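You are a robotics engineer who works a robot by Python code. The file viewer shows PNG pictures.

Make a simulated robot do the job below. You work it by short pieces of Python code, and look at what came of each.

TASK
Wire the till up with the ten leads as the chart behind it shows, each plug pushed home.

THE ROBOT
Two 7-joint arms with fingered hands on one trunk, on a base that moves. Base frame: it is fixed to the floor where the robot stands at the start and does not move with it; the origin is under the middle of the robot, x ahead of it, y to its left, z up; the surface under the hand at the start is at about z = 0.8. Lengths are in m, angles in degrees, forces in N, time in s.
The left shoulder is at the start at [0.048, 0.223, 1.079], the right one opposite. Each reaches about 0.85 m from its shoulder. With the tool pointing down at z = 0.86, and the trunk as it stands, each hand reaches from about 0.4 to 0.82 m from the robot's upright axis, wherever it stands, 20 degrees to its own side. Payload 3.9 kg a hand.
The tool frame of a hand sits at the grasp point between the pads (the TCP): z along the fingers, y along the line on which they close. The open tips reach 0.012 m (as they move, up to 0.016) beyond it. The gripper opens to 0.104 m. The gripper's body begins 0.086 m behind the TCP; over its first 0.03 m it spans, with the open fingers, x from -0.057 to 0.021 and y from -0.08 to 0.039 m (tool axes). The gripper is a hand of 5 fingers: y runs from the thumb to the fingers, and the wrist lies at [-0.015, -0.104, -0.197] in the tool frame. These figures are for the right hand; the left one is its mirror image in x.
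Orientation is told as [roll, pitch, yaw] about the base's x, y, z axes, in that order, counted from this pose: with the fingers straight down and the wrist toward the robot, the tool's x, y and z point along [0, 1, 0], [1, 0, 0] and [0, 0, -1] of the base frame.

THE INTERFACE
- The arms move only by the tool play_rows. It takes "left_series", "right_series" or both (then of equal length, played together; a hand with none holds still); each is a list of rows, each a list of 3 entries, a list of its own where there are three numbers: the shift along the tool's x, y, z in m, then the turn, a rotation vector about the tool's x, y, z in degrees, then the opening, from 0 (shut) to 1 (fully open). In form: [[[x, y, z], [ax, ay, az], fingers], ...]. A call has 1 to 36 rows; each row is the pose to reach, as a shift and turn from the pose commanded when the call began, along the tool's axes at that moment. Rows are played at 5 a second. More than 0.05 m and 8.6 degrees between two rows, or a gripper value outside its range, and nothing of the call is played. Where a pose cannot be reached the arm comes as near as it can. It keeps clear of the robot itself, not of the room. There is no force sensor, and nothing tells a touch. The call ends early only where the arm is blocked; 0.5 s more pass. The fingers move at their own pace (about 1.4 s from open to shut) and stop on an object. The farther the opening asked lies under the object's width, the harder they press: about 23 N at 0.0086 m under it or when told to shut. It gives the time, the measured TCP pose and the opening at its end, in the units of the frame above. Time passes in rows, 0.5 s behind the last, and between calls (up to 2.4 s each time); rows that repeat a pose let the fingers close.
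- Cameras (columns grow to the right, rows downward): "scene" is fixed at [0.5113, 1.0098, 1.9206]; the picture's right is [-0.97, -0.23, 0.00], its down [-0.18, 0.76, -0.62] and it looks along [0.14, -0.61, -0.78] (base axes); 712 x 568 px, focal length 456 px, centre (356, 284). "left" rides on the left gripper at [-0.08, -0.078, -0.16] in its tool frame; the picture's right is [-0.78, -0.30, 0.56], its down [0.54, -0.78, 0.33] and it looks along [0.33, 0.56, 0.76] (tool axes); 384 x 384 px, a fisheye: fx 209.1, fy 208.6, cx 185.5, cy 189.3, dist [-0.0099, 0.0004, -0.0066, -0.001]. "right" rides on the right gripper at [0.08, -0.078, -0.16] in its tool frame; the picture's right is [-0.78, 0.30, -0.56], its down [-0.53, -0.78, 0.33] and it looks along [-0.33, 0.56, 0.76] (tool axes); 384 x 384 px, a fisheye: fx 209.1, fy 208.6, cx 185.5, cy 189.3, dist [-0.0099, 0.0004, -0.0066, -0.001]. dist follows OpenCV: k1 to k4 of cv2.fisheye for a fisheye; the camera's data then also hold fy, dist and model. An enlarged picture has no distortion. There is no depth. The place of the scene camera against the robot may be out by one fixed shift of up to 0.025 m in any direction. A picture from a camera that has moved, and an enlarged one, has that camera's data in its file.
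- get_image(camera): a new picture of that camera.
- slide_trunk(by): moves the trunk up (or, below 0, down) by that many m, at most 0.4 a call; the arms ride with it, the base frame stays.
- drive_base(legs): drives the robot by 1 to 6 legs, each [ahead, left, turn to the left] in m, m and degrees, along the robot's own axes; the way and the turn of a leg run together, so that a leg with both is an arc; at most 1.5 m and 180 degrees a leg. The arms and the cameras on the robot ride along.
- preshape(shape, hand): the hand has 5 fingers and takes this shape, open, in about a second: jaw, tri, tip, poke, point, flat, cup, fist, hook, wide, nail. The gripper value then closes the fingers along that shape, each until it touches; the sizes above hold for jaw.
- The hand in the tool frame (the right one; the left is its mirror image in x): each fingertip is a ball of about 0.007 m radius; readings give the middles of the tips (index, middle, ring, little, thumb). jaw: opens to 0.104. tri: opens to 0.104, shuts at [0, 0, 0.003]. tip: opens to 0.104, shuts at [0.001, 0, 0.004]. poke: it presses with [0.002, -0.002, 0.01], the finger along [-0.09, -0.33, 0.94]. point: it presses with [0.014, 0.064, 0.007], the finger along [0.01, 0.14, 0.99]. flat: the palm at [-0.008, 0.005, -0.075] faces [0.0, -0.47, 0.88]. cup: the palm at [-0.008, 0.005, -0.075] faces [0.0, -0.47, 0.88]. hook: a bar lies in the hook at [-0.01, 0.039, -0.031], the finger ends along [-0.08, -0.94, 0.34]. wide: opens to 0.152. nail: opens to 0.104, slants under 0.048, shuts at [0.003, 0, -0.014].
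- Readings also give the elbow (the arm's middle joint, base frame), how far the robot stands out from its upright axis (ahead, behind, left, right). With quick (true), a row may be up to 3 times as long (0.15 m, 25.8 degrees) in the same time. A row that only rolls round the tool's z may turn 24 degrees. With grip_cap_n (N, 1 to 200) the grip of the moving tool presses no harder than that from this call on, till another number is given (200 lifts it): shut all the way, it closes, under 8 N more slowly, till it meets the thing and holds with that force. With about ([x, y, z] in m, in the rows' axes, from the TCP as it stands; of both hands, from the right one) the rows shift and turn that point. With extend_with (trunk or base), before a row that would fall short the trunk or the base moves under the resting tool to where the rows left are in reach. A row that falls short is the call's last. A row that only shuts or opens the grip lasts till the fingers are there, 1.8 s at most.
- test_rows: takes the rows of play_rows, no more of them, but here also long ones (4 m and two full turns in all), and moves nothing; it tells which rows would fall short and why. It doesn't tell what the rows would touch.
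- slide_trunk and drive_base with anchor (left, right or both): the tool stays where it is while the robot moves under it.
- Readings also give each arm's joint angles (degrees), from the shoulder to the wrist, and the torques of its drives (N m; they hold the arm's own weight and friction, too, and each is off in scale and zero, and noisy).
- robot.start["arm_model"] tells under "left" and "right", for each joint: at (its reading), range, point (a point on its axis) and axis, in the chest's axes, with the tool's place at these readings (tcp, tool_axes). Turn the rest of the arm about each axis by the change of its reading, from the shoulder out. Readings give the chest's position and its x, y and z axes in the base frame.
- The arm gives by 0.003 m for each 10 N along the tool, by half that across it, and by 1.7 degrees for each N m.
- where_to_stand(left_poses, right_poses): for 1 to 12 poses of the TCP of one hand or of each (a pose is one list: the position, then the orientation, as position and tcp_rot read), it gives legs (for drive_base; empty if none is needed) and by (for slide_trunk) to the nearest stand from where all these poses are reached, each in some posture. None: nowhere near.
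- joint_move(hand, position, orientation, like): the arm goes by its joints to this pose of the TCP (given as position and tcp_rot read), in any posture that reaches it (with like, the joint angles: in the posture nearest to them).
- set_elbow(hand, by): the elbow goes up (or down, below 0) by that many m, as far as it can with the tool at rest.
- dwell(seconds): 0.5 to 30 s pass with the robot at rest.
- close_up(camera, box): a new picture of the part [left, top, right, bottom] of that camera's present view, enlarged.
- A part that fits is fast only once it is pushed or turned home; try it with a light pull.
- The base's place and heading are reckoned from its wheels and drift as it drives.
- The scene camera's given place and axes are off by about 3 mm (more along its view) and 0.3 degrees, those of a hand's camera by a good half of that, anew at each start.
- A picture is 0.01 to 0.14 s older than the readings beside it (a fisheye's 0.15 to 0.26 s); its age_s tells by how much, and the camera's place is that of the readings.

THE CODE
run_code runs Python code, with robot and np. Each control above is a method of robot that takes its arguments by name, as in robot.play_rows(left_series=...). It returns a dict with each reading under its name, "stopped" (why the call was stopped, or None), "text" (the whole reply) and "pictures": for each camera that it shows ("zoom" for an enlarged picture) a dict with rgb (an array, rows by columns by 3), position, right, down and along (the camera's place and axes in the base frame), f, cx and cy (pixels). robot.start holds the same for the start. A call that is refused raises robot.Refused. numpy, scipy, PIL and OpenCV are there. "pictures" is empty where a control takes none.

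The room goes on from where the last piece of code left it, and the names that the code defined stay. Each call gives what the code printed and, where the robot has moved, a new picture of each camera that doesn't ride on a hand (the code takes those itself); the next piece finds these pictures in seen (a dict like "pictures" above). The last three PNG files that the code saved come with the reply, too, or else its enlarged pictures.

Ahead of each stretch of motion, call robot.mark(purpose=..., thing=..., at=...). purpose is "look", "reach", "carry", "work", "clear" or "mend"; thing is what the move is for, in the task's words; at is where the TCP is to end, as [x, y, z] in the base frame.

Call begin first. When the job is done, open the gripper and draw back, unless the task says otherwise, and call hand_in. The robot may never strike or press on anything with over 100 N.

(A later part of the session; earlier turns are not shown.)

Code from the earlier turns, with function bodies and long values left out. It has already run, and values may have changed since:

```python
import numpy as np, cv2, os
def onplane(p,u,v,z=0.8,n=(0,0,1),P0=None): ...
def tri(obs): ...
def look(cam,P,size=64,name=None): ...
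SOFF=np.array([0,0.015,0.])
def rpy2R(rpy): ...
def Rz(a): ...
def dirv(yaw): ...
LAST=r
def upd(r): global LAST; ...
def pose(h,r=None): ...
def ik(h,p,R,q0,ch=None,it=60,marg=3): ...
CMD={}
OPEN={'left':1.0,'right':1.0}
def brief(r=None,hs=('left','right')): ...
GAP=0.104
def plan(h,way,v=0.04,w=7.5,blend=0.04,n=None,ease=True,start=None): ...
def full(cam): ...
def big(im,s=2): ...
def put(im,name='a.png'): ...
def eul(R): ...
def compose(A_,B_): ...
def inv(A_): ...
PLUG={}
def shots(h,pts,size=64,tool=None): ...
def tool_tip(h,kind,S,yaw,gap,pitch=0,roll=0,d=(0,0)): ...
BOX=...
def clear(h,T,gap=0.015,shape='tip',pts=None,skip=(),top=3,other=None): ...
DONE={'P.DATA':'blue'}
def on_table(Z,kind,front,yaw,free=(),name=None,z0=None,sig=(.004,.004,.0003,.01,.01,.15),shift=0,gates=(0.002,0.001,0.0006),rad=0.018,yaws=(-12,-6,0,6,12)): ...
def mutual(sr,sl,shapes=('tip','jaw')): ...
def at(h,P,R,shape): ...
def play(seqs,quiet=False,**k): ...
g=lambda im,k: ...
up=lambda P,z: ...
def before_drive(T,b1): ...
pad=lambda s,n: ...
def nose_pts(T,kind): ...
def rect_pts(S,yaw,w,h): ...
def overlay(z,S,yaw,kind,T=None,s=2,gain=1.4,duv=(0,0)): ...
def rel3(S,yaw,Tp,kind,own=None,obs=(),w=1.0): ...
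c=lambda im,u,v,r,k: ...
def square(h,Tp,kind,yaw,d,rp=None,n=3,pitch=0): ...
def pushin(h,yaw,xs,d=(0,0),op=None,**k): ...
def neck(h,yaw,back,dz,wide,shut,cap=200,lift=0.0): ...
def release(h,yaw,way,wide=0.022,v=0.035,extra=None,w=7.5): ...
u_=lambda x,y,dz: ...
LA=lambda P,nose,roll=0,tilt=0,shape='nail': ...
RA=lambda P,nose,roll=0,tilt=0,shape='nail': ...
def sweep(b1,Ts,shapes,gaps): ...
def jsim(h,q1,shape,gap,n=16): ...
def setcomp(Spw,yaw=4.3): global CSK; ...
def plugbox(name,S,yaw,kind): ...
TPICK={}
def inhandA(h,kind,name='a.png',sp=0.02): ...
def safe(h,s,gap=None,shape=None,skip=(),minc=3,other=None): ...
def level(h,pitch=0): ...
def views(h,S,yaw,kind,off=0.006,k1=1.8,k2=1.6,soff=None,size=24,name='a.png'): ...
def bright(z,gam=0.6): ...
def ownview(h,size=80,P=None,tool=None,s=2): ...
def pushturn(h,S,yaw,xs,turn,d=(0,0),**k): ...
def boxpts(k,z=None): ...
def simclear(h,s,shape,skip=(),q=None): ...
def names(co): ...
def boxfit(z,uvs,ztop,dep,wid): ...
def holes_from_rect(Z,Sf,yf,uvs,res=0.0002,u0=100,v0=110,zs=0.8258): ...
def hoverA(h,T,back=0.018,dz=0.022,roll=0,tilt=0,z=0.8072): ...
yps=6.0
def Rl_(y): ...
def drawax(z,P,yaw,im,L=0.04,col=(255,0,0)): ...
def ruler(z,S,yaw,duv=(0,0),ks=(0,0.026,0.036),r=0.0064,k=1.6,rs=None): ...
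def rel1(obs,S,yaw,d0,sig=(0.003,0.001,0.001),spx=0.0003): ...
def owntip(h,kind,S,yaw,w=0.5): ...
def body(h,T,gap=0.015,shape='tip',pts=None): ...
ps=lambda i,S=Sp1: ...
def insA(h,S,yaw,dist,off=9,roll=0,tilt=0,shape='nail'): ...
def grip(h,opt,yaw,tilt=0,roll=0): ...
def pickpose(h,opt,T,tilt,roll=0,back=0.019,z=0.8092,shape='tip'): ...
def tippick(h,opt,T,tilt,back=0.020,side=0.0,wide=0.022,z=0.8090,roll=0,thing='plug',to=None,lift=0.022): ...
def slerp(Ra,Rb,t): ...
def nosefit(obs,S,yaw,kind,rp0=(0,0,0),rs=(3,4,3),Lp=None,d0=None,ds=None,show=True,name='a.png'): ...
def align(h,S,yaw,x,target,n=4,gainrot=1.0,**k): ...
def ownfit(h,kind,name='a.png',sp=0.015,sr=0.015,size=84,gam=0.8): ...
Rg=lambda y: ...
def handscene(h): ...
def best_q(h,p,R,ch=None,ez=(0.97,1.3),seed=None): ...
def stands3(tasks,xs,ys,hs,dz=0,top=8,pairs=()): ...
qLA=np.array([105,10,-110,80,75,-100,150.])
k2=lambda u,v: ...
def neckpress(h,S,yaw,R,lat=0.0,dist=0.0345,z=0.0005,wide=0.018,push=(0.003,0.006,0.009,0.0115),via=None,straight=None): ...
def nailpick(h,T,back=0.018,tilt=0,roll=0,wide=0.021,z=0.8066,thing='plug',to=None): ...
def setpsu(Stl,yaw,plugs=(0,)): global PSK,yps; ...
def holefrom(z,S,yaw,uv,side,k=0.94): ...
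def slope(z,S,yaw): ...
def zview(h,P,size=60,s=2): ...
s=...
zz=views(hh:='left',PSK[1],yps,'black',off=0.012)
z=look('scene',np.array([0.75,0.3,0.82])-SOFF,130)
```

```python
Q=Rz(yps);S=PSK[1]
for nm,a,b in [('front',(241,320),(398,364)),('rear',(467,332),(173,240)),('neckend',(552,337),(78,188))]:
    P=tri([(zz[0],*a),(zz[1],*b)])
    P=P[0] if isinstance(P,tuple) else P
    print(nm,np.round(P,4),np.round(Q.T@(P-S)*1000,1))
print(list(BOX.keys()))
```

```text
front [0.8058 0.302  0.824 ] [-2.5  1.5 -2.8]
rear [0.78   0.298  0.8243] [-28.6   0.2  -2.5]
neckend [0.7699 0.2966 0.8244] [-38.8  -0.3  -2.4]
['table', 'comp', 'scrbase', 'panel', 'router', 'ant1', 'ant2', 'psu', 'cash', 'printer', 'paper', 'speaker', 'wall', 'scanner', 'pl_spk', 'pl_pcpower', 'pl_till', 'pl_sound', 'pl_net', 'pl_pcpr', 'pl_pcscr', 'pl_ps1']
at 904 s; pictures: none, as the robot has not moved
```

```python
S=PSK[1]+Q@np.array([0,0.001,0])
for yw in (5.8,12,20):
  for tilt in (0,6,12):
    for roll in (0,10):
        R=grip('left','A',yw,tilt,roll); Tn=at('left',S+Q@np.array([-0.0345,0,0.0005]),R,'tip')
        r_=ik('left',Tn[0],R,np.array(LAST['left_joint angles']))
        print(yw,tilt,roll,np.round(eul(R)),clear('left',Tn,0.018,'tip',pts=r_[2],skip=('pl_ps1',),top=2),np.round(r_[0]))
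print(eul(CMD['left'][1]), LAST['left_shape'])
```

```text
5.8 0 0 [-180.    0. -174.] [(4.3, 'pl_till', 'index'), (17.0, 'psu', 'index')] [ 112.   11. -120.   80.   90.  -98.  149.]
5.8 0 10 [-170.    0. -174.] [(-0.9, 'pl_till', 'index'), (10.1, 'speaker', 'ring')] [ 112.   17. -117.   83.   92.  -92.  147.]
5.8 6 0 [-180.    6. -174.] [(4.5, 'pl_till', 'index'), (17.7, 'printer', 'wrist')] [ 112.   13. -120.   86.   86.  -96.  157.]
5.8 6 10 [-170.    6. -173.] [(-0.8, 'pl_till', 'index'), (9.5, 'speaker', 'middle')] [ 113.   19. -117.   89.   88.  -90.  155.]
5.8 12 0 [-180.   12. -174.] [(4.6, 'pl_till', 'index'), (15.7, 'printer', 'wrist')] [ 112.   14. -120.   91.   81.  -95.  164.]
5.8 12 10 [-170.   12. -172.] [(-0.7, 'pl_till', 'index'), (7.8, 'speaker', 'middle')] [ 113.   21. -117.   94.   83.  -88.  162.]
12 0 0 [ 180.    0. -168.] [(4.1, 'pl_till', 'index'), (18.8, 'psu', 'thumb')] [ 111.   10. -120.   76.   93. -100.  153.]
12 0 10 [-170.    0. -168.] [(-1.1, 'pl_till', 'index'), (12.5, 'speaker', 'middle')] [ 111.   16. -117.   81.   94.  -93.  152.]
12 6 0 [ 180.    6. -168.] [(4.4, 'pl_till', 'index'), (17.3, 'printer', 'wrist')] [ 111.   11. -120.   82.   89.  -98.  160.]
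12 6 10 [-170.    6. -167.] [(-0.8, 'pl_till', 'index'), (10.3, 'speaker', 'middle')] [ 112.   18. -117.   87.   90.  -92.  159.]
12 12 0 [ 180.   12. -168.] [(4.7, 'pl_till', 'index'), (10.7, 'printer', 'wrist')] [ 112.   12. -120.   87.   85.  -97.  167.]
12 12 10 [-170.   12. -166.] [(-0.4, 'pl_till', 'index'), (10.5, 'speaker', 'middle')] [ 112.   19. -117.   92.   85.  -90.  167.]
20 0 0 [-180.    0. -160.] [(4.4, 'pl_till', 'index'), (14.0, 'psu', 'thumb')] [ 110.    8. -120.   72.   97. -102.  157.]
20 0 10 [-170.    0. -160.] [(-0.4, 'pl_till', 'index'), (12.3, 'speaker', 'middle')] [ 111.   15. -117.   78.   97.  -95.  157.]
20 6 0 [-180.    6. -160.] [(5.2, 'pl_till', 'index'), (18.8, 'speaker', 'index')] [ 111.   10. -119.   77.   93. -101.  164.]
20 6 10 [-170.    6. -159.] [(0.6, 'pl_till', 'index'), (13.2, 'speaker', 'middle')] [ 111.   17. -117.   83.   93.  -94.  165.]
20 12 0 [-180.   12. -160.] [(6.1, 'pl_till', 'index'), (8.2, 'printer', 'wrist')] [ 100.   15. -103.   82.   75. -112.  169.]
20 12 10 [-170.   12. -158.] [(1.8, 'pl_till', 'index'), (11.2, 'speaker', 'index')] [  95.   22.  -93.   88.   71. -110.  169.]
[180.   0. 135.] nail
at 904 s; pictures: none, as the robot has not moved
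```

```python
robot.mark(purpose='work',thing='black plug in PSU SCREEN',at=[float(x) for x in PSK[1]-dirv(yps)*0.028])
upd(robot.preshape(shape='tip',hand='left'))
R=grip('left','A',yps+2,0,0)
ok=neckpress('left',S,yps,R,lat=-0.0012,dist=0.0365,z=-0.0005,wide=0.014,push=(0.003,0.006,0.009,0.0115),straight=0.0008)
zz=views('left',PSK[1],yps,'black',off=0.012)
```

```text
left 10 rows; clear (0.4, 'pl_ps1', 'index', 9) q [ 112.   10. -121.   79.   92.  -98.  151.] OK
closed [array([-33.5,   6.2,   0.7]), array([-34.5, -10.6,   1.5])]
force [ 9.5 -1.  -1.2] moved mm [ 8.9  0.1 -0.3] lag mm [-1.  -0.5  0.1] tips [-0.0014, 0.0087, 0.0039] [0.0018, -0.0073, 0.0022]
[array([-25.4,   7.9,  -0.7]), array([-28. ,  -8.2,   0.8])]
at 912 s; pictures: scene, a.png
```

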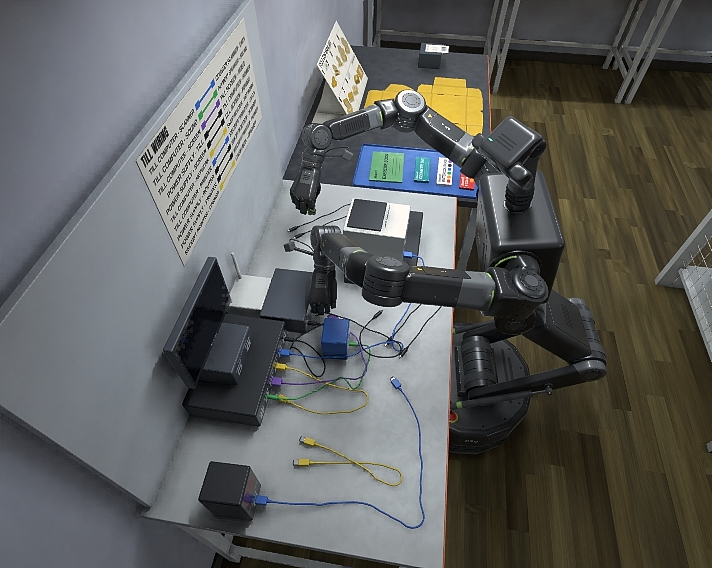

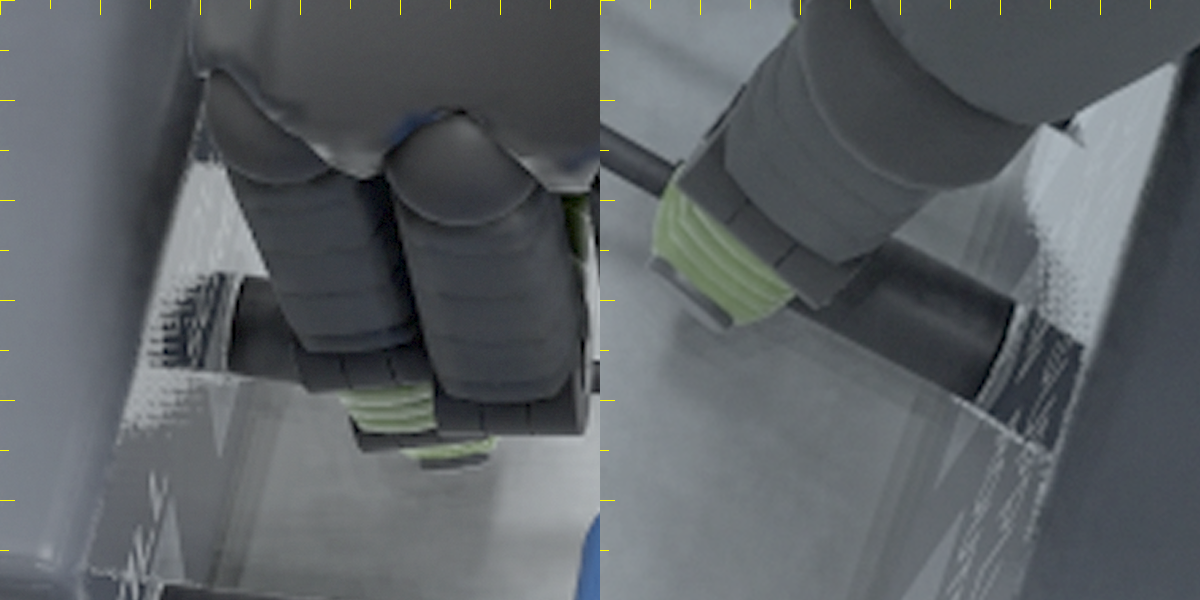

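```python
pushin('left',yps,[0.002,0.004])
zz=views('left',PSK[1],yps,'black',off=0.012)
```

```text
force [-5.7  1.  -2.2] moved mm [ 6.  -0.6  1.8] lag mm [ 1.  -1.1  1.9] tips [-0.0014, 0.0087, 0.0039] [0.0013, -0.0097, 0.0019]
at 917 s; pictures: scene, a.png
```

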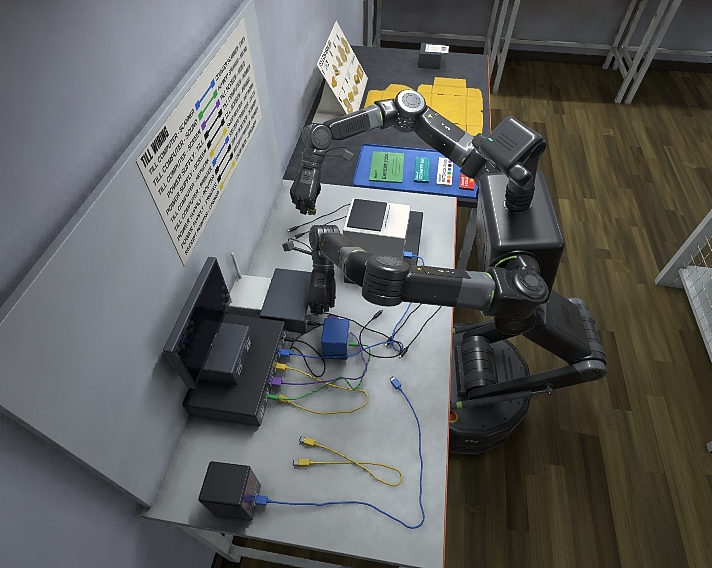

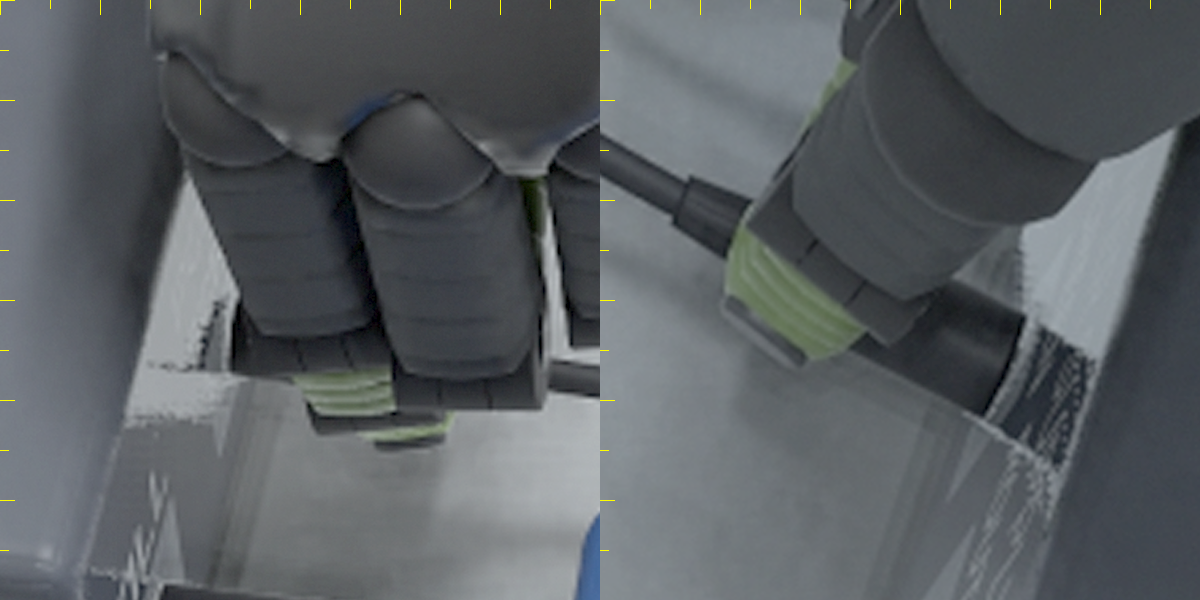

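```python
p,R=CMD['left']
play({'left':[(p,R,0.0)]},quiet=True,grip_cap_n=200)
pushturn('left',PSK[1],yps,[0.002,0.004,0.006],0)
zz=views('left',PSK[1],yps,'black',off=0.012)
```

```text
force [ 5.   1.1 -1.7] moved mm [5.1 1.3 0.8] lag mm [ 0.8 -0.3  3.5] tips [-0.0014, 0.0087, 0.0039] [0.0039, -0.008, 0.0017]
at 922 s; pictures: scene, a.png
```

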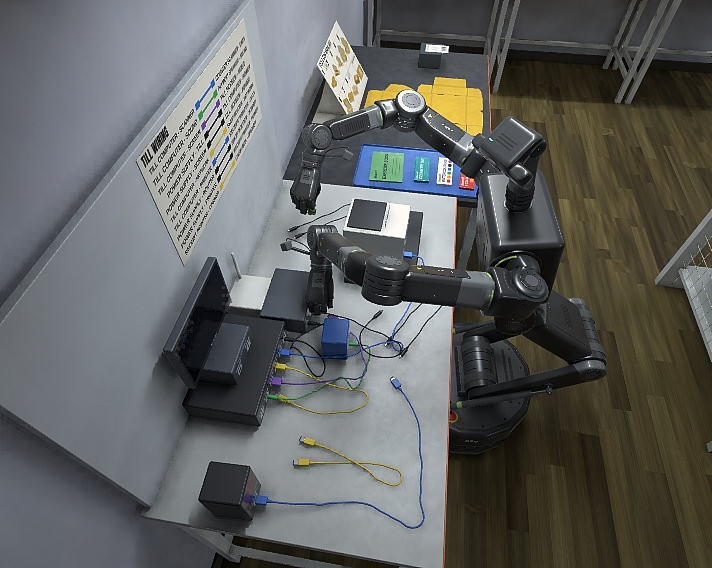

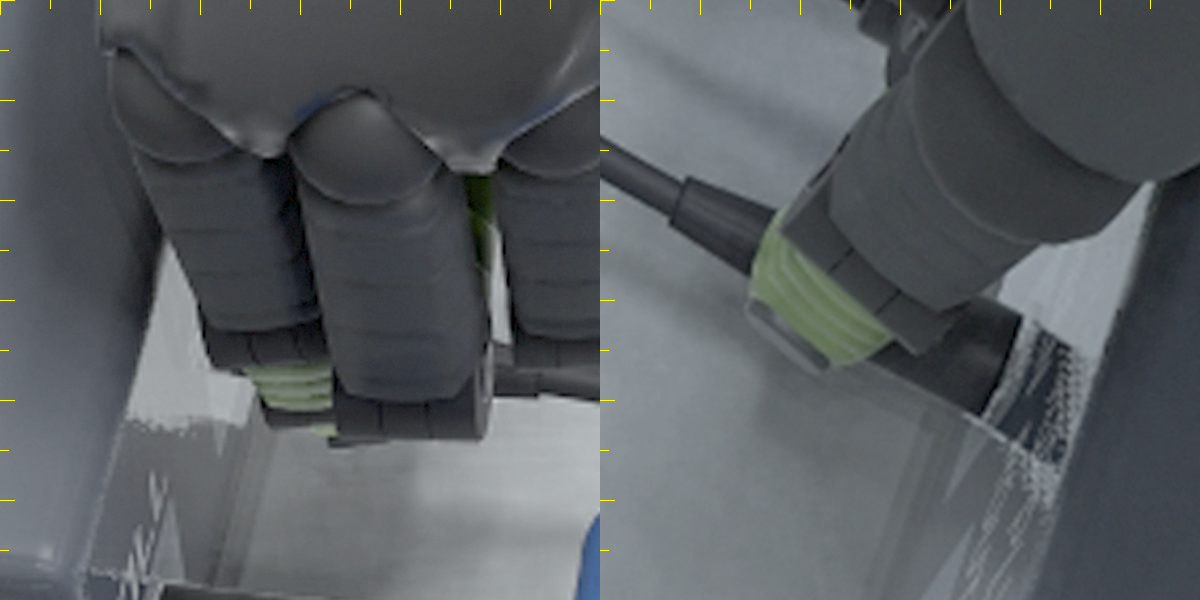

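```python
z=look('scene',np.array([0.57,0.34,0.81])-SOFF,110); put(big(bright(z)['rgb'],1.6),'a.png')
z=look('scene',np.array([0.53,0.37,0.81])-SOFF,48); put(big(bright(z)['rgb'],1.4),'b.png')
```

```text
at 925 s; pictures: a.png, b.png
```

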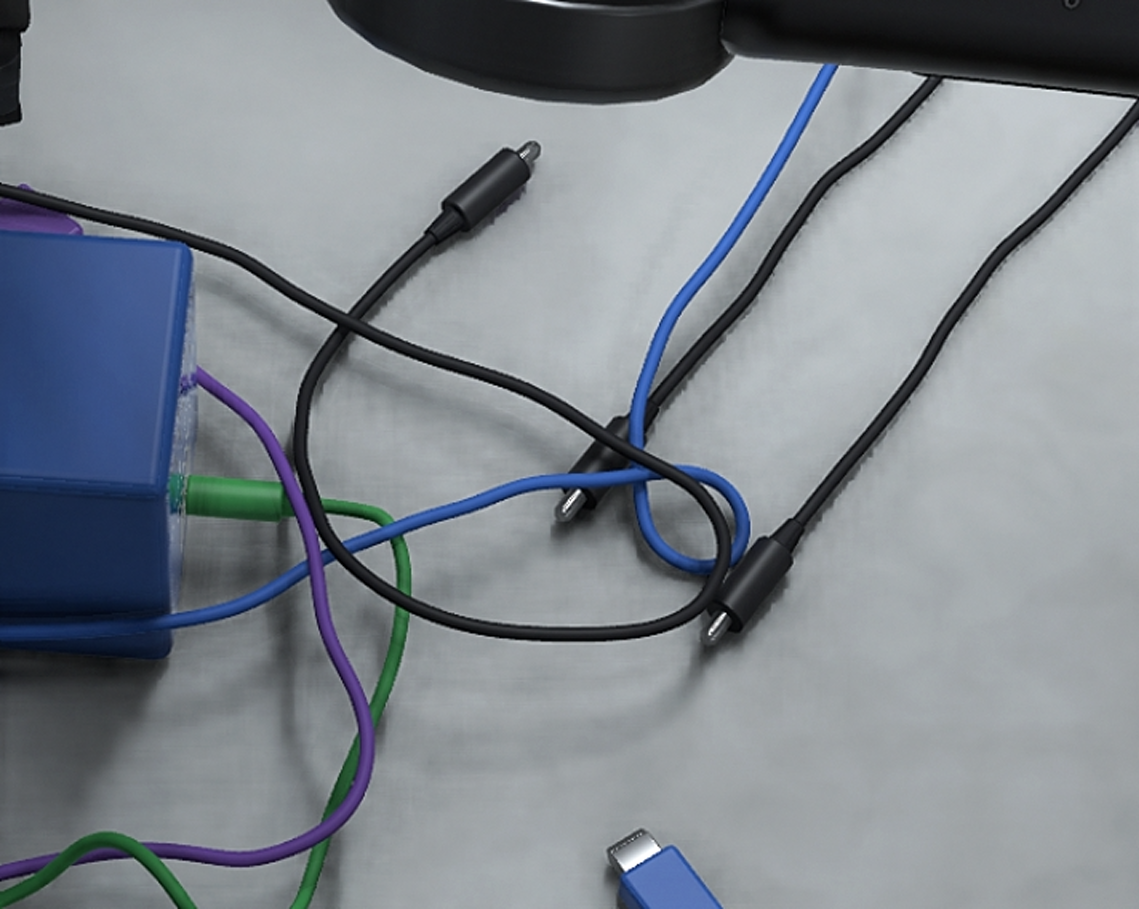

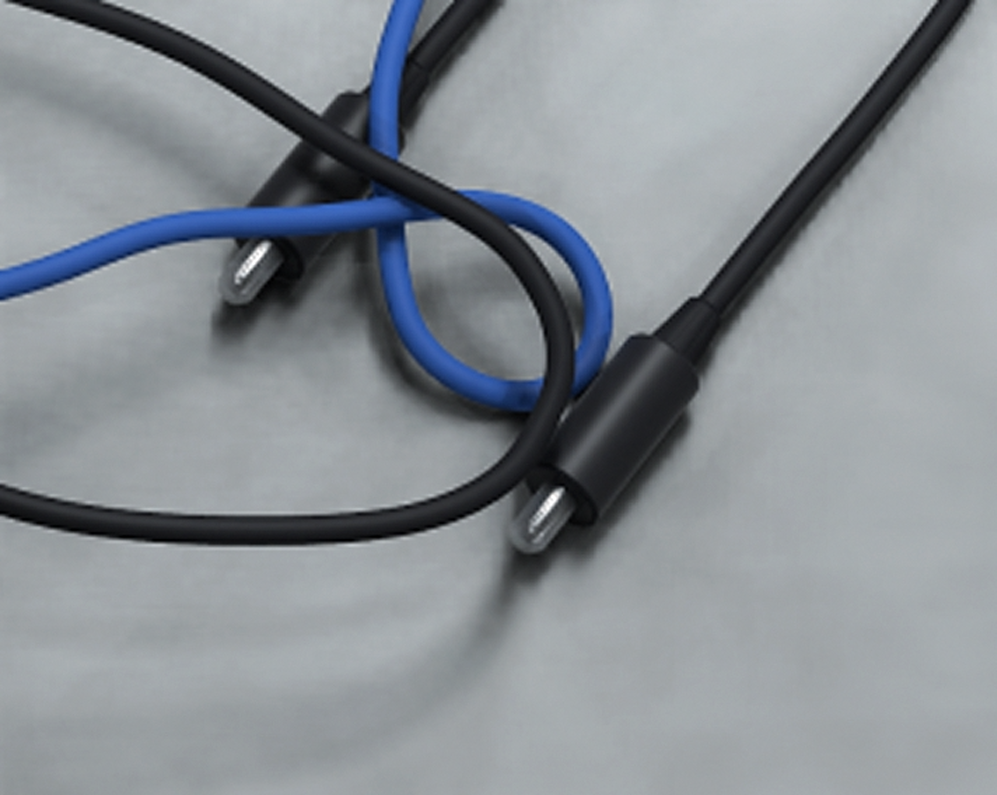

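```python
def sl(P,size=32):
    z=look('scene',np.array(P)-SOFF,size); z=dict(z); z['position']=np.array(z['position'])+SOFF; return z
z=sl([0.6,0.265,0.81],40)
put(big(bright(z)['rgb'],1.2),'b.png')
z0=sl([0.57,0.34,0.81],110)
Pf=onplane(z0,520/1.6,160/1.6,0.809); Pr=onplane(z0,455/1.6,215/1.6,0.809); print(Pf,Pr,np.degrees(np.arctan2(*(Pf-Pr)[[1,0]])))
TB2=on_table([z],'black',Pf,np.degrees(np.arctan2(*(Pf-Pr)[[1,0]])),name='a.png',z0=0.8025,rad=0.006)
z=sl([0.91,0.52,0.893],70); put(big(bright(z)['rgb'],1.3),'c.png')
```

```text
[0.6022 0.2474 0.809 ] [0.6166 0.2705 0.809 ] -121.93713333606696
black front [0.6025 0.2492 0.809 ] rpy [  -0.2   -0.2 -121.4] (434, 0.2, array([], dtype=float64)) {}
at 930 s; pictures: b.png, a.png, c.png
```

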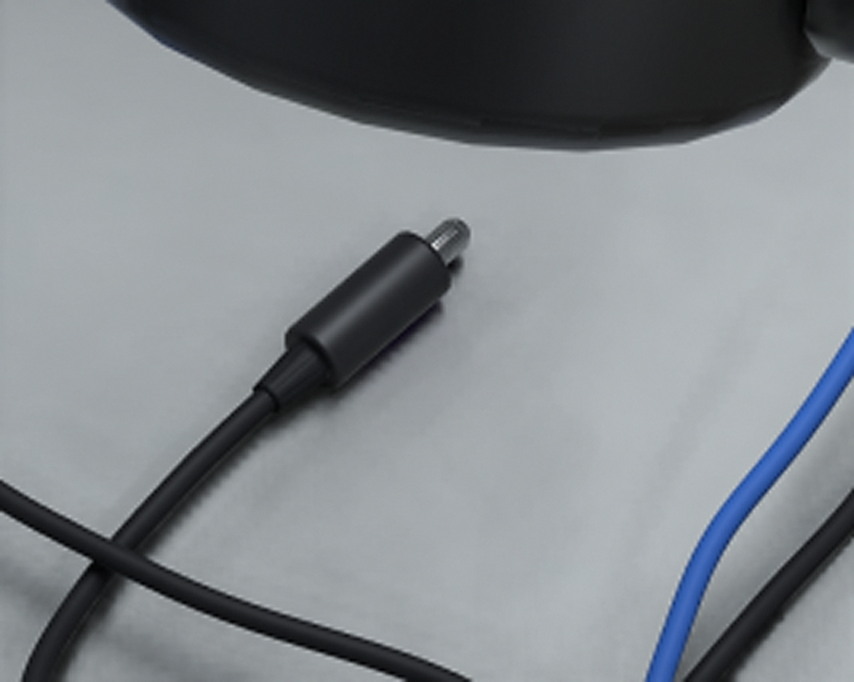

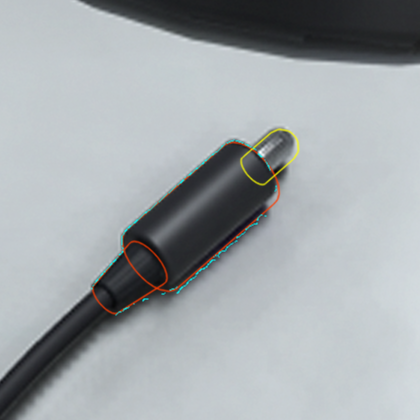

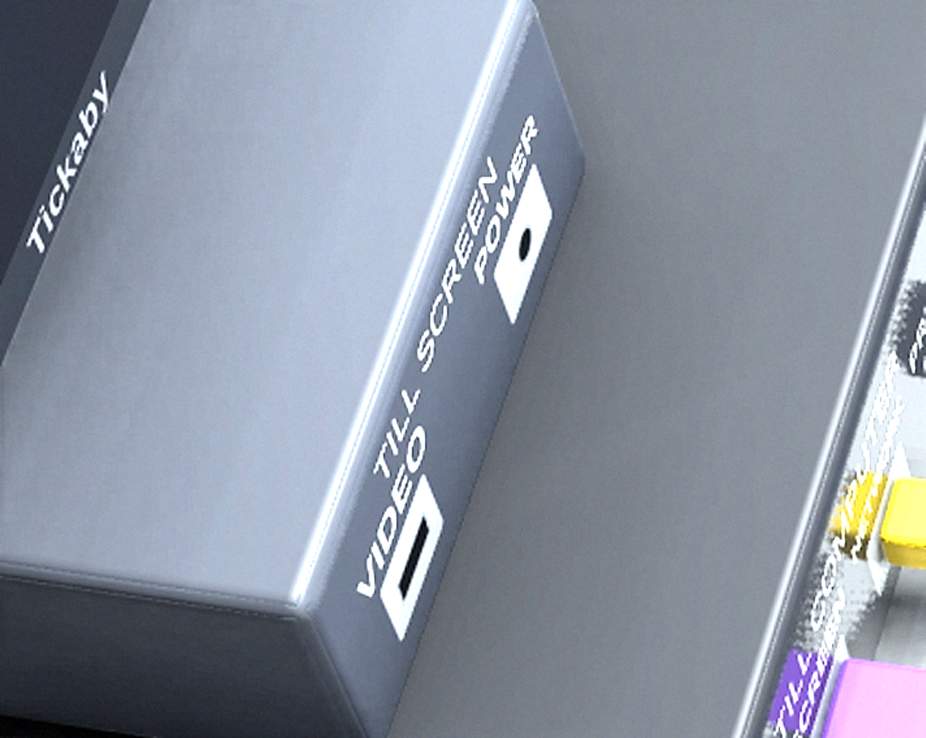

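```python
zs=z
SP=onplane(zs,525/1.3,244/1.3,0.893); SV=onplane(zs,413/1.3,558/1.3,0.893); print(SP,SV,np.degrees(np.arctan2(*(SV-SP)[[1,0]]))-90)
for tilt in (8,11,13,16):
    for off in (0,9):
        Ti=insA('left',SP,4.2,0.016,off=off,tilt=tilt); print(tilt,off,clear('left',Ti,0.012,'nail',top=3))
    Tp=hoverA('left',TB2,0.019,0,0,tilt); print(' pick',clear('left',Tp,0.02,'nail',top=3))
Ti=insA('left',SP,4.2,0.016,off=6,tilt=13); Tp=hoverA('left',TB2,0.019,0,0,13)
qn=np.array(LAST['left_joint angles'])
stands3([('left',Tp,'nail',qn),('left',Ti,'nail',qLA)],[0.2,0.24,0.26,0.28,0.3],[0.07,0.11,0.15,0.2],[10],top=10)
stands3([('left',Tp,'nail',qn)],[0.26],[0.071],[10.2],top=10)
```

```text
[0.9096 0.4909 0.893 ] [0.9047 0.5608 0.893 ] 3.9423238597220234
8 0 [(5.0, 'panel', 'cam'), (8.1, 'scrbase', 'index'), (15.0, 'comp', 'index')]
8 9 [(-7.3, 'panel', 'cam'), (7.0, 'scrbase', 'thumb'), (14.7, 'comp', 'index')]
 pick [(-0.8, 'table', 'index'), (30.7, 'speaker', 'palm'), (59.1, 'pl_spk', 'little')]
11 0 [(10.0, 'scrbase', 'index'), (13.8, 'panel', 'cam'), (15.0, 'comp', 'index')]
11 9 [(1.7, 'panel', 'cam'), (7.8, 'scrbase', 'thumb'), (14.6, 'comp', 'index')]
 pick [(-0.8, 'table', 'index'), (27.5, 'speaker', 'palm'), (57.7, 'pl_spk', 'little')]
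13 0 [(10.9, 'scrbase', 'index'), (15.0, 'comp', 'index'), (19.8, 'panel', 'cam')]
13 9 [(7.7, 'panel', 'cam'), (8.3, 'scrbase', 'thumb'), (14.5, 'comp', 'index')]
 pick [(-0.8, 'table', 'index'), (25.3, 'speaker', 'palm'), (56.3, 'pl_spk', 'palm')]
16 0 [(12.3, 'scrbase', 'index'), (15.0, 'comp', 'index'), (28.9, 'panel', 'cam')]
16 9 [(9.0, 'scrbase', 'thumb'), (14.5, 'comp', 'index'), (17.0, 'panel', 'cam')]
 pick [(-0.8, 'table', 'index'), (21.9, 'speaker', 'palm'), (52.1, 'pl_spk', 'palm')]
18 [ 0.24  0.07 10.  ] [18. 30.] [141. 149.] q7 [ 40. 121.]
17 [ 0.24  0.2  10.  ] [17. 24.] [121. 146.] q7 [ 61. 132.]
16 [ 0.24  0.11 10.  ] [16. 27.] [137. 148.] q7 [ 55. 125.]
16 [ 0.24  0.15 10.  ] [16. 26.] [129. 147.] q7 [ 57. 129.]
14 [ 0.26  0.07 10.  ] [14. 29.] [140. 148.] q7 [ 45. 126.]
13 [ 0.26  0.2  10.  ] [13. 24.] [119. 144.] q7 [ 64. 138.]
12 [ 0.26  0.11 10.  ] [12. 26.] [133. 147.] q7 [ 52. 130.]
12 [ 0.26  0.15 10.  ] [12. 26.] [127. 145.] q7 [ 58. 134.]
10 [ 0.28  0.07 10.  ] [10. 27.] [139. 147.] q7 [ 47. 130.]
9 [ 0.28  0.2  10.  ] [ 9. 23.] [117. 142.] q7 [ 67. 142.]
14 [ 0.26   0.071 10.2  ] [14.] [140.] q7 [45.]
at 930 s; pictures: none, as the robot has not moved
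```

```python
robot.mark(purpose='reach',thing='black lead, screen end',at=[float(x) for x in Tp[0]])
p,R=CMD['left']; pa=pose('left')[0]
Th=hoverA('left',TB2,0.019,0.035,0,13)
st=[(pa+Q@np.array([-0.002,0,0]),R,0.0),(pa+Q@np.array([-0.003,0,0]),R,0.018/GAP)]
Rm=slerp(R,Th[1],0.5)
s=st+plan('left',[(pa+Q@np.array([-0.012,0,0.04]),R,0.018/GAP,0.02),(np.array([0.70,0.27,0.935]),Rm,0.02/GAP,0.05),(Th[0]+[0,0,0.02],Th[1],0.02/GAP)],start=st[-1])
print(len(s),Th[0],eul(Th[1]))
ok=safe('left',s[3:],skip=('pl_ps1',))
```

```text
23 [0.6131 0.2646 0.8272] [180.   13.   58.6]
left 20 rows; clear (19.9, 'psu', 'index', 0) q [ 122.   62. -125.  133.   79.  -34.   37.] OK
at 930 s; pictures: scene
```

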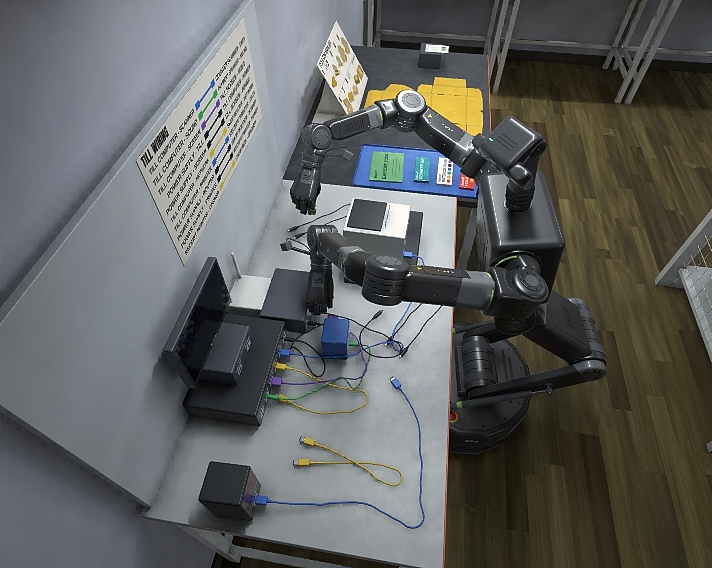

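```python
play({'left':s},quiet=True); brief()
zz=views('left',PSK[1],yps,'black',off=0.012,name='b.png')
Z=shots('left',[TB2[0]-TB2[1][:,0]*0.012],size=72,tool=pose('left'))
T2=on_table(Z,'black',TB2[0],eul(TB2[1])[2],name='a.png',z0=0.8025,rad=0.008)
```

```text
left [0.6161 0.2643 0.8475] [-13.0, -0.1, -31.5] gap 0.0186 q [ 120   61 -123  132   78  -35   38] elb [0.38 0.6  1.13] err mm [ 3.  -0.3  0.3] deg 0.1
right [0.8705 0.0499 0.9728] [0.0, -0.1, 83.9] gap 0.0003 q [ 119   34 -108   71  134  -62  -46] elb [ 0.64 -0.26  1.17] err mm [ 0.5 -0.1 -2.2] deg 0.1
black front [0.61   0.2435 0.809 ] rpy [  -0.     0.2 -121. ] (329, 0.17, array([], dtype=float64)) {}
at 941 s; pictures: scene, b.png, a.png
```

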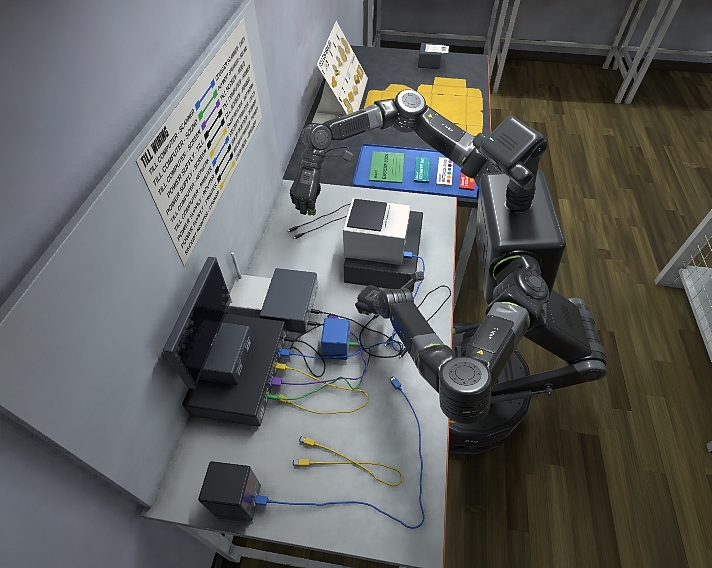

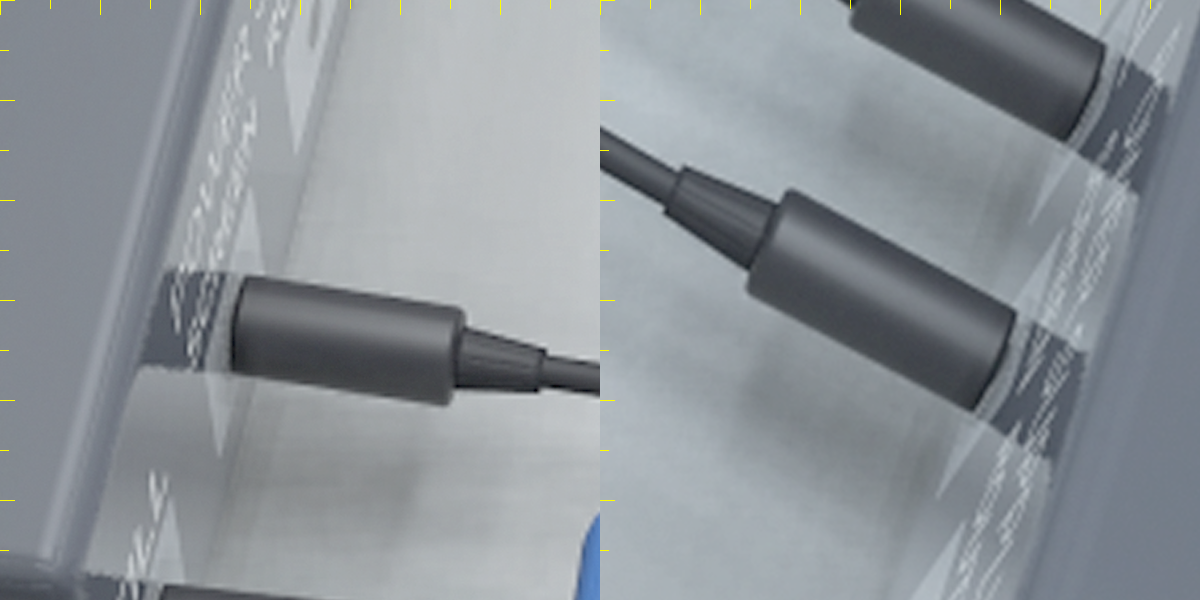

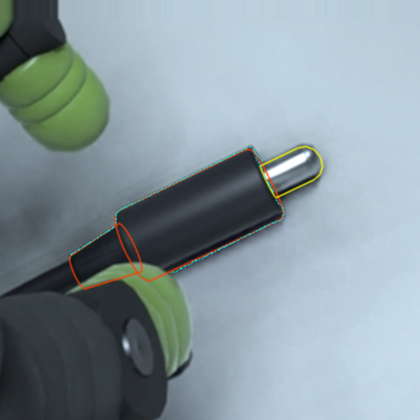

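```python
DONE['PSU.SCREEN']='black'
SOFF+=np.array([0.006,-0.004,0]); SP=SP+[0.006,-0.004,0]; SV=SV+[0.006,-0.004,0]
upd(robot.preshape(shape='nail',hand='left')); print(LAST['left_finger_gap'],OPEN['left'])
Th=hoverA('left',T2,0.019,0.025,0,13)
play({'left':plan('left',[(Th[0]+[0,0,0.012],Th[1],0.02/GAP)],n=3)},quiet=True); brief()
Z=shots('left',[T2[0]-T2[1][:,0]*0.012],size=72,tool=pose('left'))
T3=on_table(Z,'black',T2[0],eul(T2[1])[2],name='a.png',z0=0.8025,rad=0.004)
```

```text
0.0933 0.19230769230769232
left [0.6236 0.2594 0.828 ] [-13.0, -0.1, -31.0] gap 0.0335 q [ 116   59 -123  130   72  -33   42] elb [0.4  0.6  1.12] err mm [ 3.2  0.4 -1.2] deg 0.1
right [0.8705 0.0498 0.9728] [0.0, -0.1, 83.9] gap 0.0003 q [ 119   34 -108   71  134  -62  -46] elb [ 0.64 -0.26  1.17] err mm [ 0.5 -0.2 -2.2] deg 0.1
black front [0.6099 0.2449 0.8089] rpy [  -0.     0.1 -120.5] (335, 0.23, array([], dtype=float64)) {}
at 946 s; pictures: scene, a.png
```

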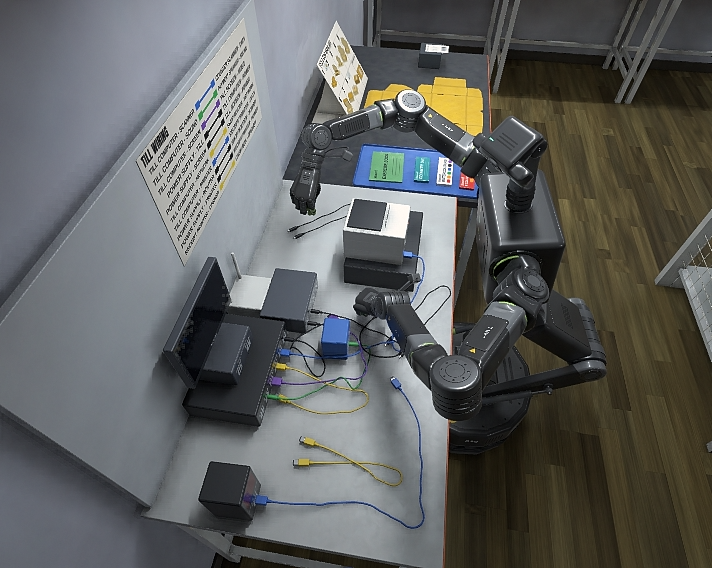

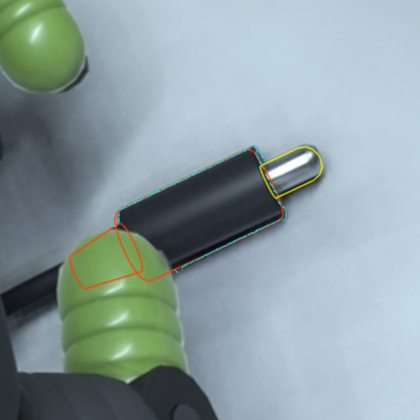

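```python
def pick_round(h,T,back=0.019,tilt=0,roll=0,wide=0.02,thing='black lead',to=None,z=0.8066):
    lag=pose(h)[0]-CMD[h][0]; lag[2]=0
    ok=nailpick(h,(T[0]-0.8*lag,T[1]),back=back,tilt=tilt,roll=roll,wide=wide,thing=thing,to=to,z=z)
    if ok: PLUG[h]=compose(inv(TPICK[h][0]),T)
    return ok
ok=pick_round('left',T3,0.019,13,thing='black lead, screen end',to=SP-dirv(4)*0.03)
brief()
if ok: To=ownfit('left','black')
```

```text
down: force [-2.6  0.3 -0.8] tips z [0.8073 0.8076] lag [ 1.5 -0.6  1.2]
gap 0.0074 0.0065 [-0.0038, 0.0091, -0.0141] [-0.0035, -0.0127, -0.0153]
left [0.6202 0.2601 0.8136] [-13.1, 0.0, -30.5] gap 0.0065 q [ 113   59 -122  130   68  -33   44] elb [0.4  0.6  1.11] err mm [ 2.5  0.  -0. ] deg 0.1
right [0.8706 0.0498 0.9727] [0.0, -0.1, 83.9] gap 0.0003 q [ 119   34 -108   71  134  -62  -46] elb [ 0.65 -0.26  1.17] err mm [ 0.6 -0.2 -2.3] deg 0.1
black front [0.605  0.2445 0.8274] rpy [  -0.1    0.3 -121.6] (248, 0.25) pinch in plug frame [-19.6   0.8   1.3]
at 954 s; pictures: scene, a.png
```

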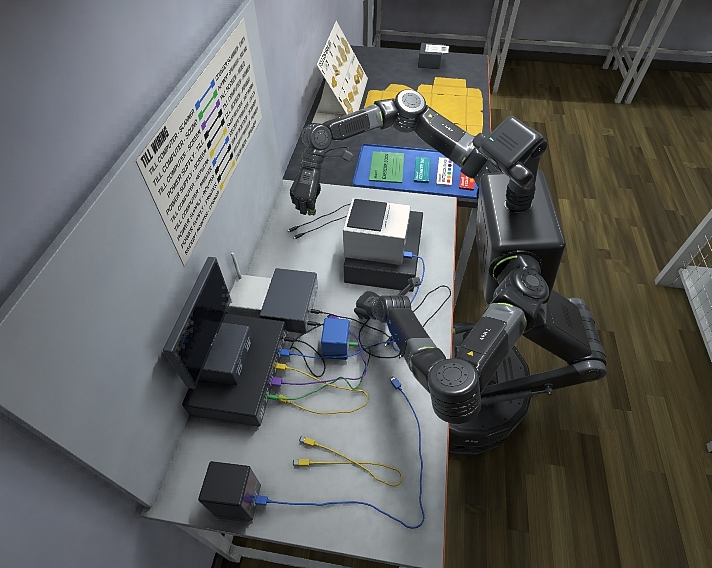

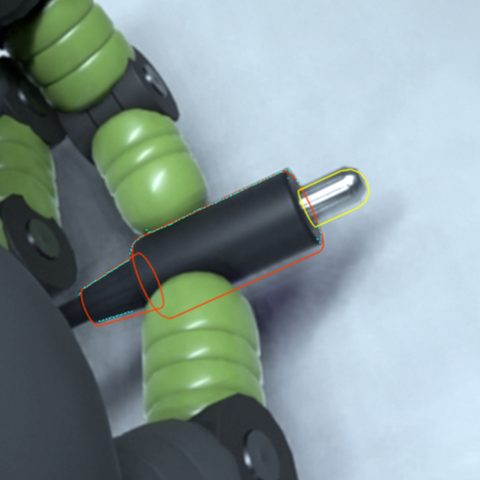

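```python
level('left',0)
ysc=4.0
Tg=tool_tip('left','black',SP,ysc,0.012); print(Tg[0],eul(Tg[1]),clear('left',Tg,0.007,'nail'))
p,R=CMD['left']
sL=plan('left',[(p+[0,0,0.10],slerp(R,Tg[1],0.25),0,0.05),(np.array([0.69,0.33,0.99]),slerp(R,Tg[1],0.8),0)],v=0.035)
Rr=rpy2R([0,0,84]); Pr_=np.array([0.95,0.20,1.04])
sR=plan('right',[(CMD['right'][0]+[0,0.02,0.06],Rr,0,0.03),(Pr_,Rr,0)],n=len(sL))
print(safe('left',sL,gap=0.007,minc=0),safe('right',sR)); mutual(sR,sL,('tip','nail'))
s2=plan('left',[(Tg[0]+[-0.05,-0.01,0.05],Tg[1],0,0.03),(Tg[0],Tg[1],0)],start=sL[-1]); mutual([sR[-1]]*(len(sL)+len(s2)),sL+s2,('tip','nail'))
```

```text
[0.8741 0.4866 0.8791] [-180.    13.  -174.9] [(16.2, 'comp', 'index'), (31.5, 'scrbase', 'index'), (38.5, 'panel', 'cam')]
left 16 rows; clear (26.2, 'speaker', 'palm', 0) q [ 131.   38. -106.  121.   81. -102.  141.] OK
right 16 rows; clear (50.7, 'wall', 'palm', 15) q [ 115.   -2. -106.   20.  142.  -76.  -53.] NOT OK right hand would fall short: row 12, 13, 14, 15, 16 (row 12: the arm is stretched; short by 0.004 m and 0.0 degrees; no clear posture reaches the last pose from here; it does with the base 0.1 m ahead and 0.0 to the left; it does with the tool turned by [19.0, -23.0, 0.0] degrees about the base axes
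True False
mutual (143.7, 'other cam', 'cam')
mutual (128.8, 'other cam', 'index')
at 956 s; pictures: scene
```

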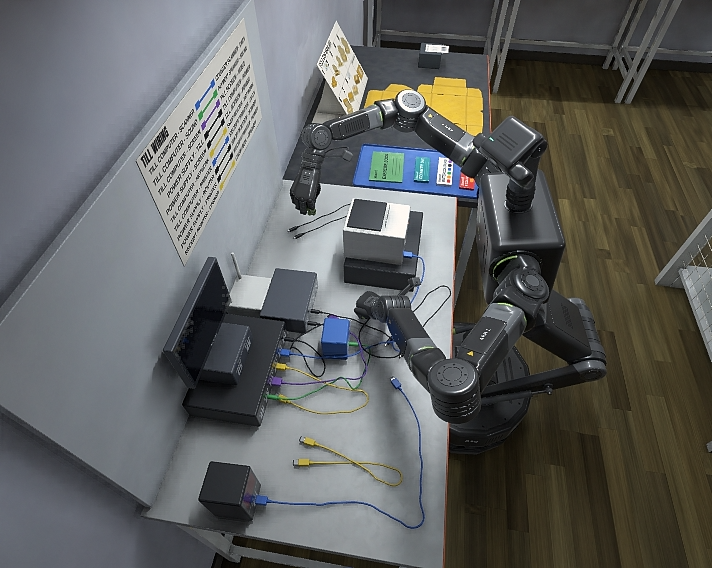

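```python
for Pr_ in ([0.94,0.19,0.96],[0.93,0.18,0.96],[0.92,0.17,0.96],[0.92,0.15,0.97]):
    sR=plan('right',[(Pr_,Rr,0)],n=len(sL))
    if safe('right',sR): break
print(Pr_)
```

```text
right 16 rows; clear (20.0, 'paper', 'arm', 15) q [ 107.   -5. -104.   11.  138.  -76.  -60.] NOT OK right hand would fall short: row 15, 16 (row 15: the arm is stretched; short by 0.005 m and 0.0 degrees; the last pose is in reach with the trunk moved by -0.05 m; with extend_with the robot looks for a place from which the rows are in reach)
right fingertips at the last pose, as now bent (base fram
right 16 rows; clear (63.1, 'printer', 'arm', 15) q [ 109.    1. -105.   24.  137.  -72.  -55.] OK
[0.93, 0.18, 0.96]
at 959 s; pictures: scene
```

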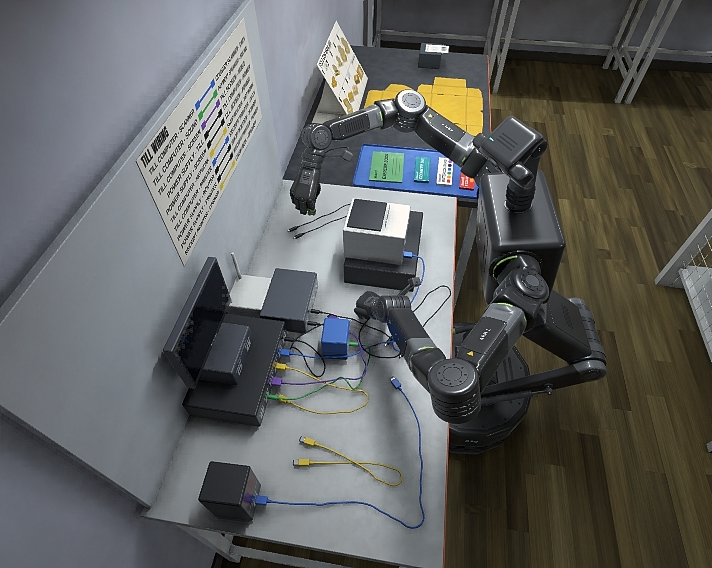

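```python
sR=plan('right',[(np.array([0.925,0.17,0.96]),Rr,0)],n=len(sL))
play({'left':sL,'right':sR},quiet=True); brief()
z=sl([0.68,0.36,0.88],150); put(big(bright(z)['rgb'],1.5),'a.png')
put(big(full('right')['rgb'],2),'b.png')
```

```text
left [0.6925 0.33   0.9915] [-13.0, -0.1, 69.6] gap 0.0064 q [ 133   37 -107  121   82 -101  141] elb [0.46 0.52 1.22] err mm [2.5 0.  1.5] deg 0.4
right [0.9258 0.1681 0.9586] [0.0, -0.1, 83.9] gap 0.0003 q [ 110    7 -104   34  136  -68  -52] elb [ 0.67 -0.1   1.13] err mm [ 0.8 -1.9 -1.4] deg 0.1
at 967 s; pictures: scene, a.png, b.png
```

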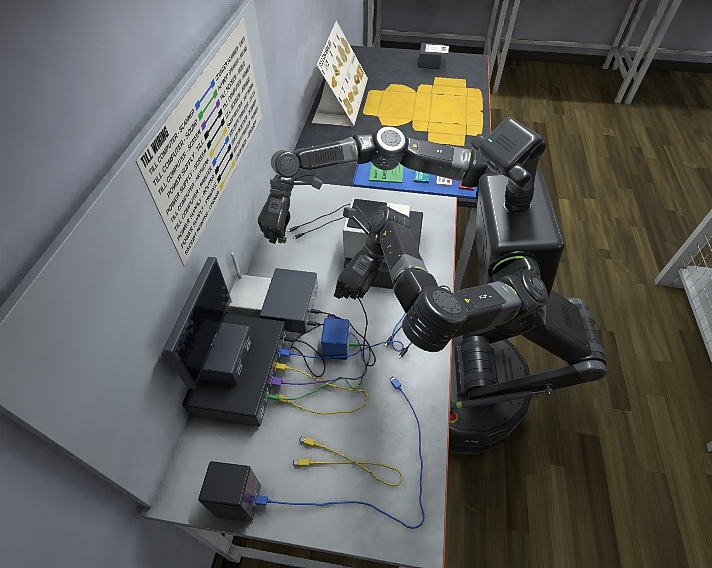

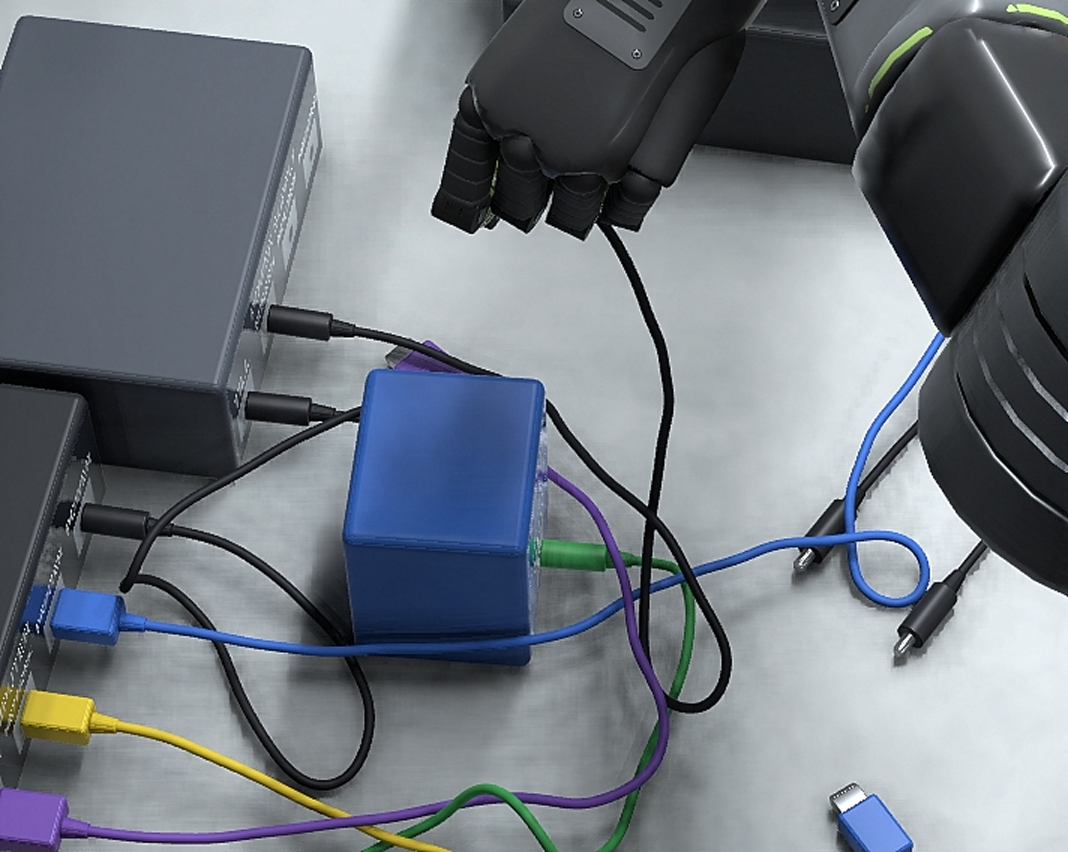

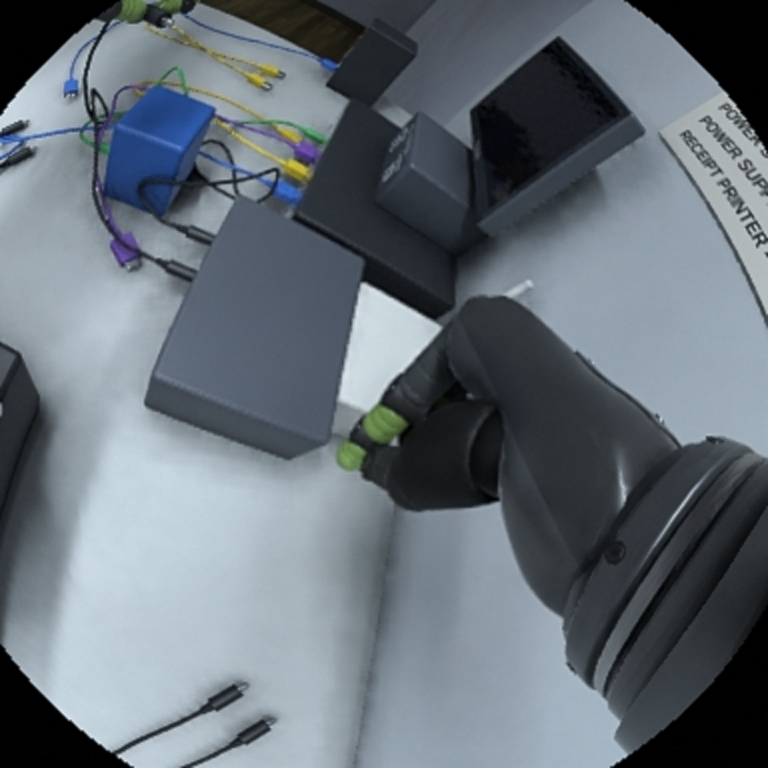

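```python
z=sl([0.635,0.41,0.84],56); put(big(bright(z)['rgb'],1.4),'a.png')
zr=shots('right',[np.array([0.635,0.41,0.85])],size=70,tool=pose('right'))[0]; put(big(bright(zr)['rgb'],2.2),'b.png')
zl=shots('left',[np.array([0.635,0.41,0.85])],size=100,tool=pose('left'))[0]; put(big(bright(zl)['rgb'],2.2),'c.png')
```

```text
at 971 s; pictures: a.png, b.png, c.png
```

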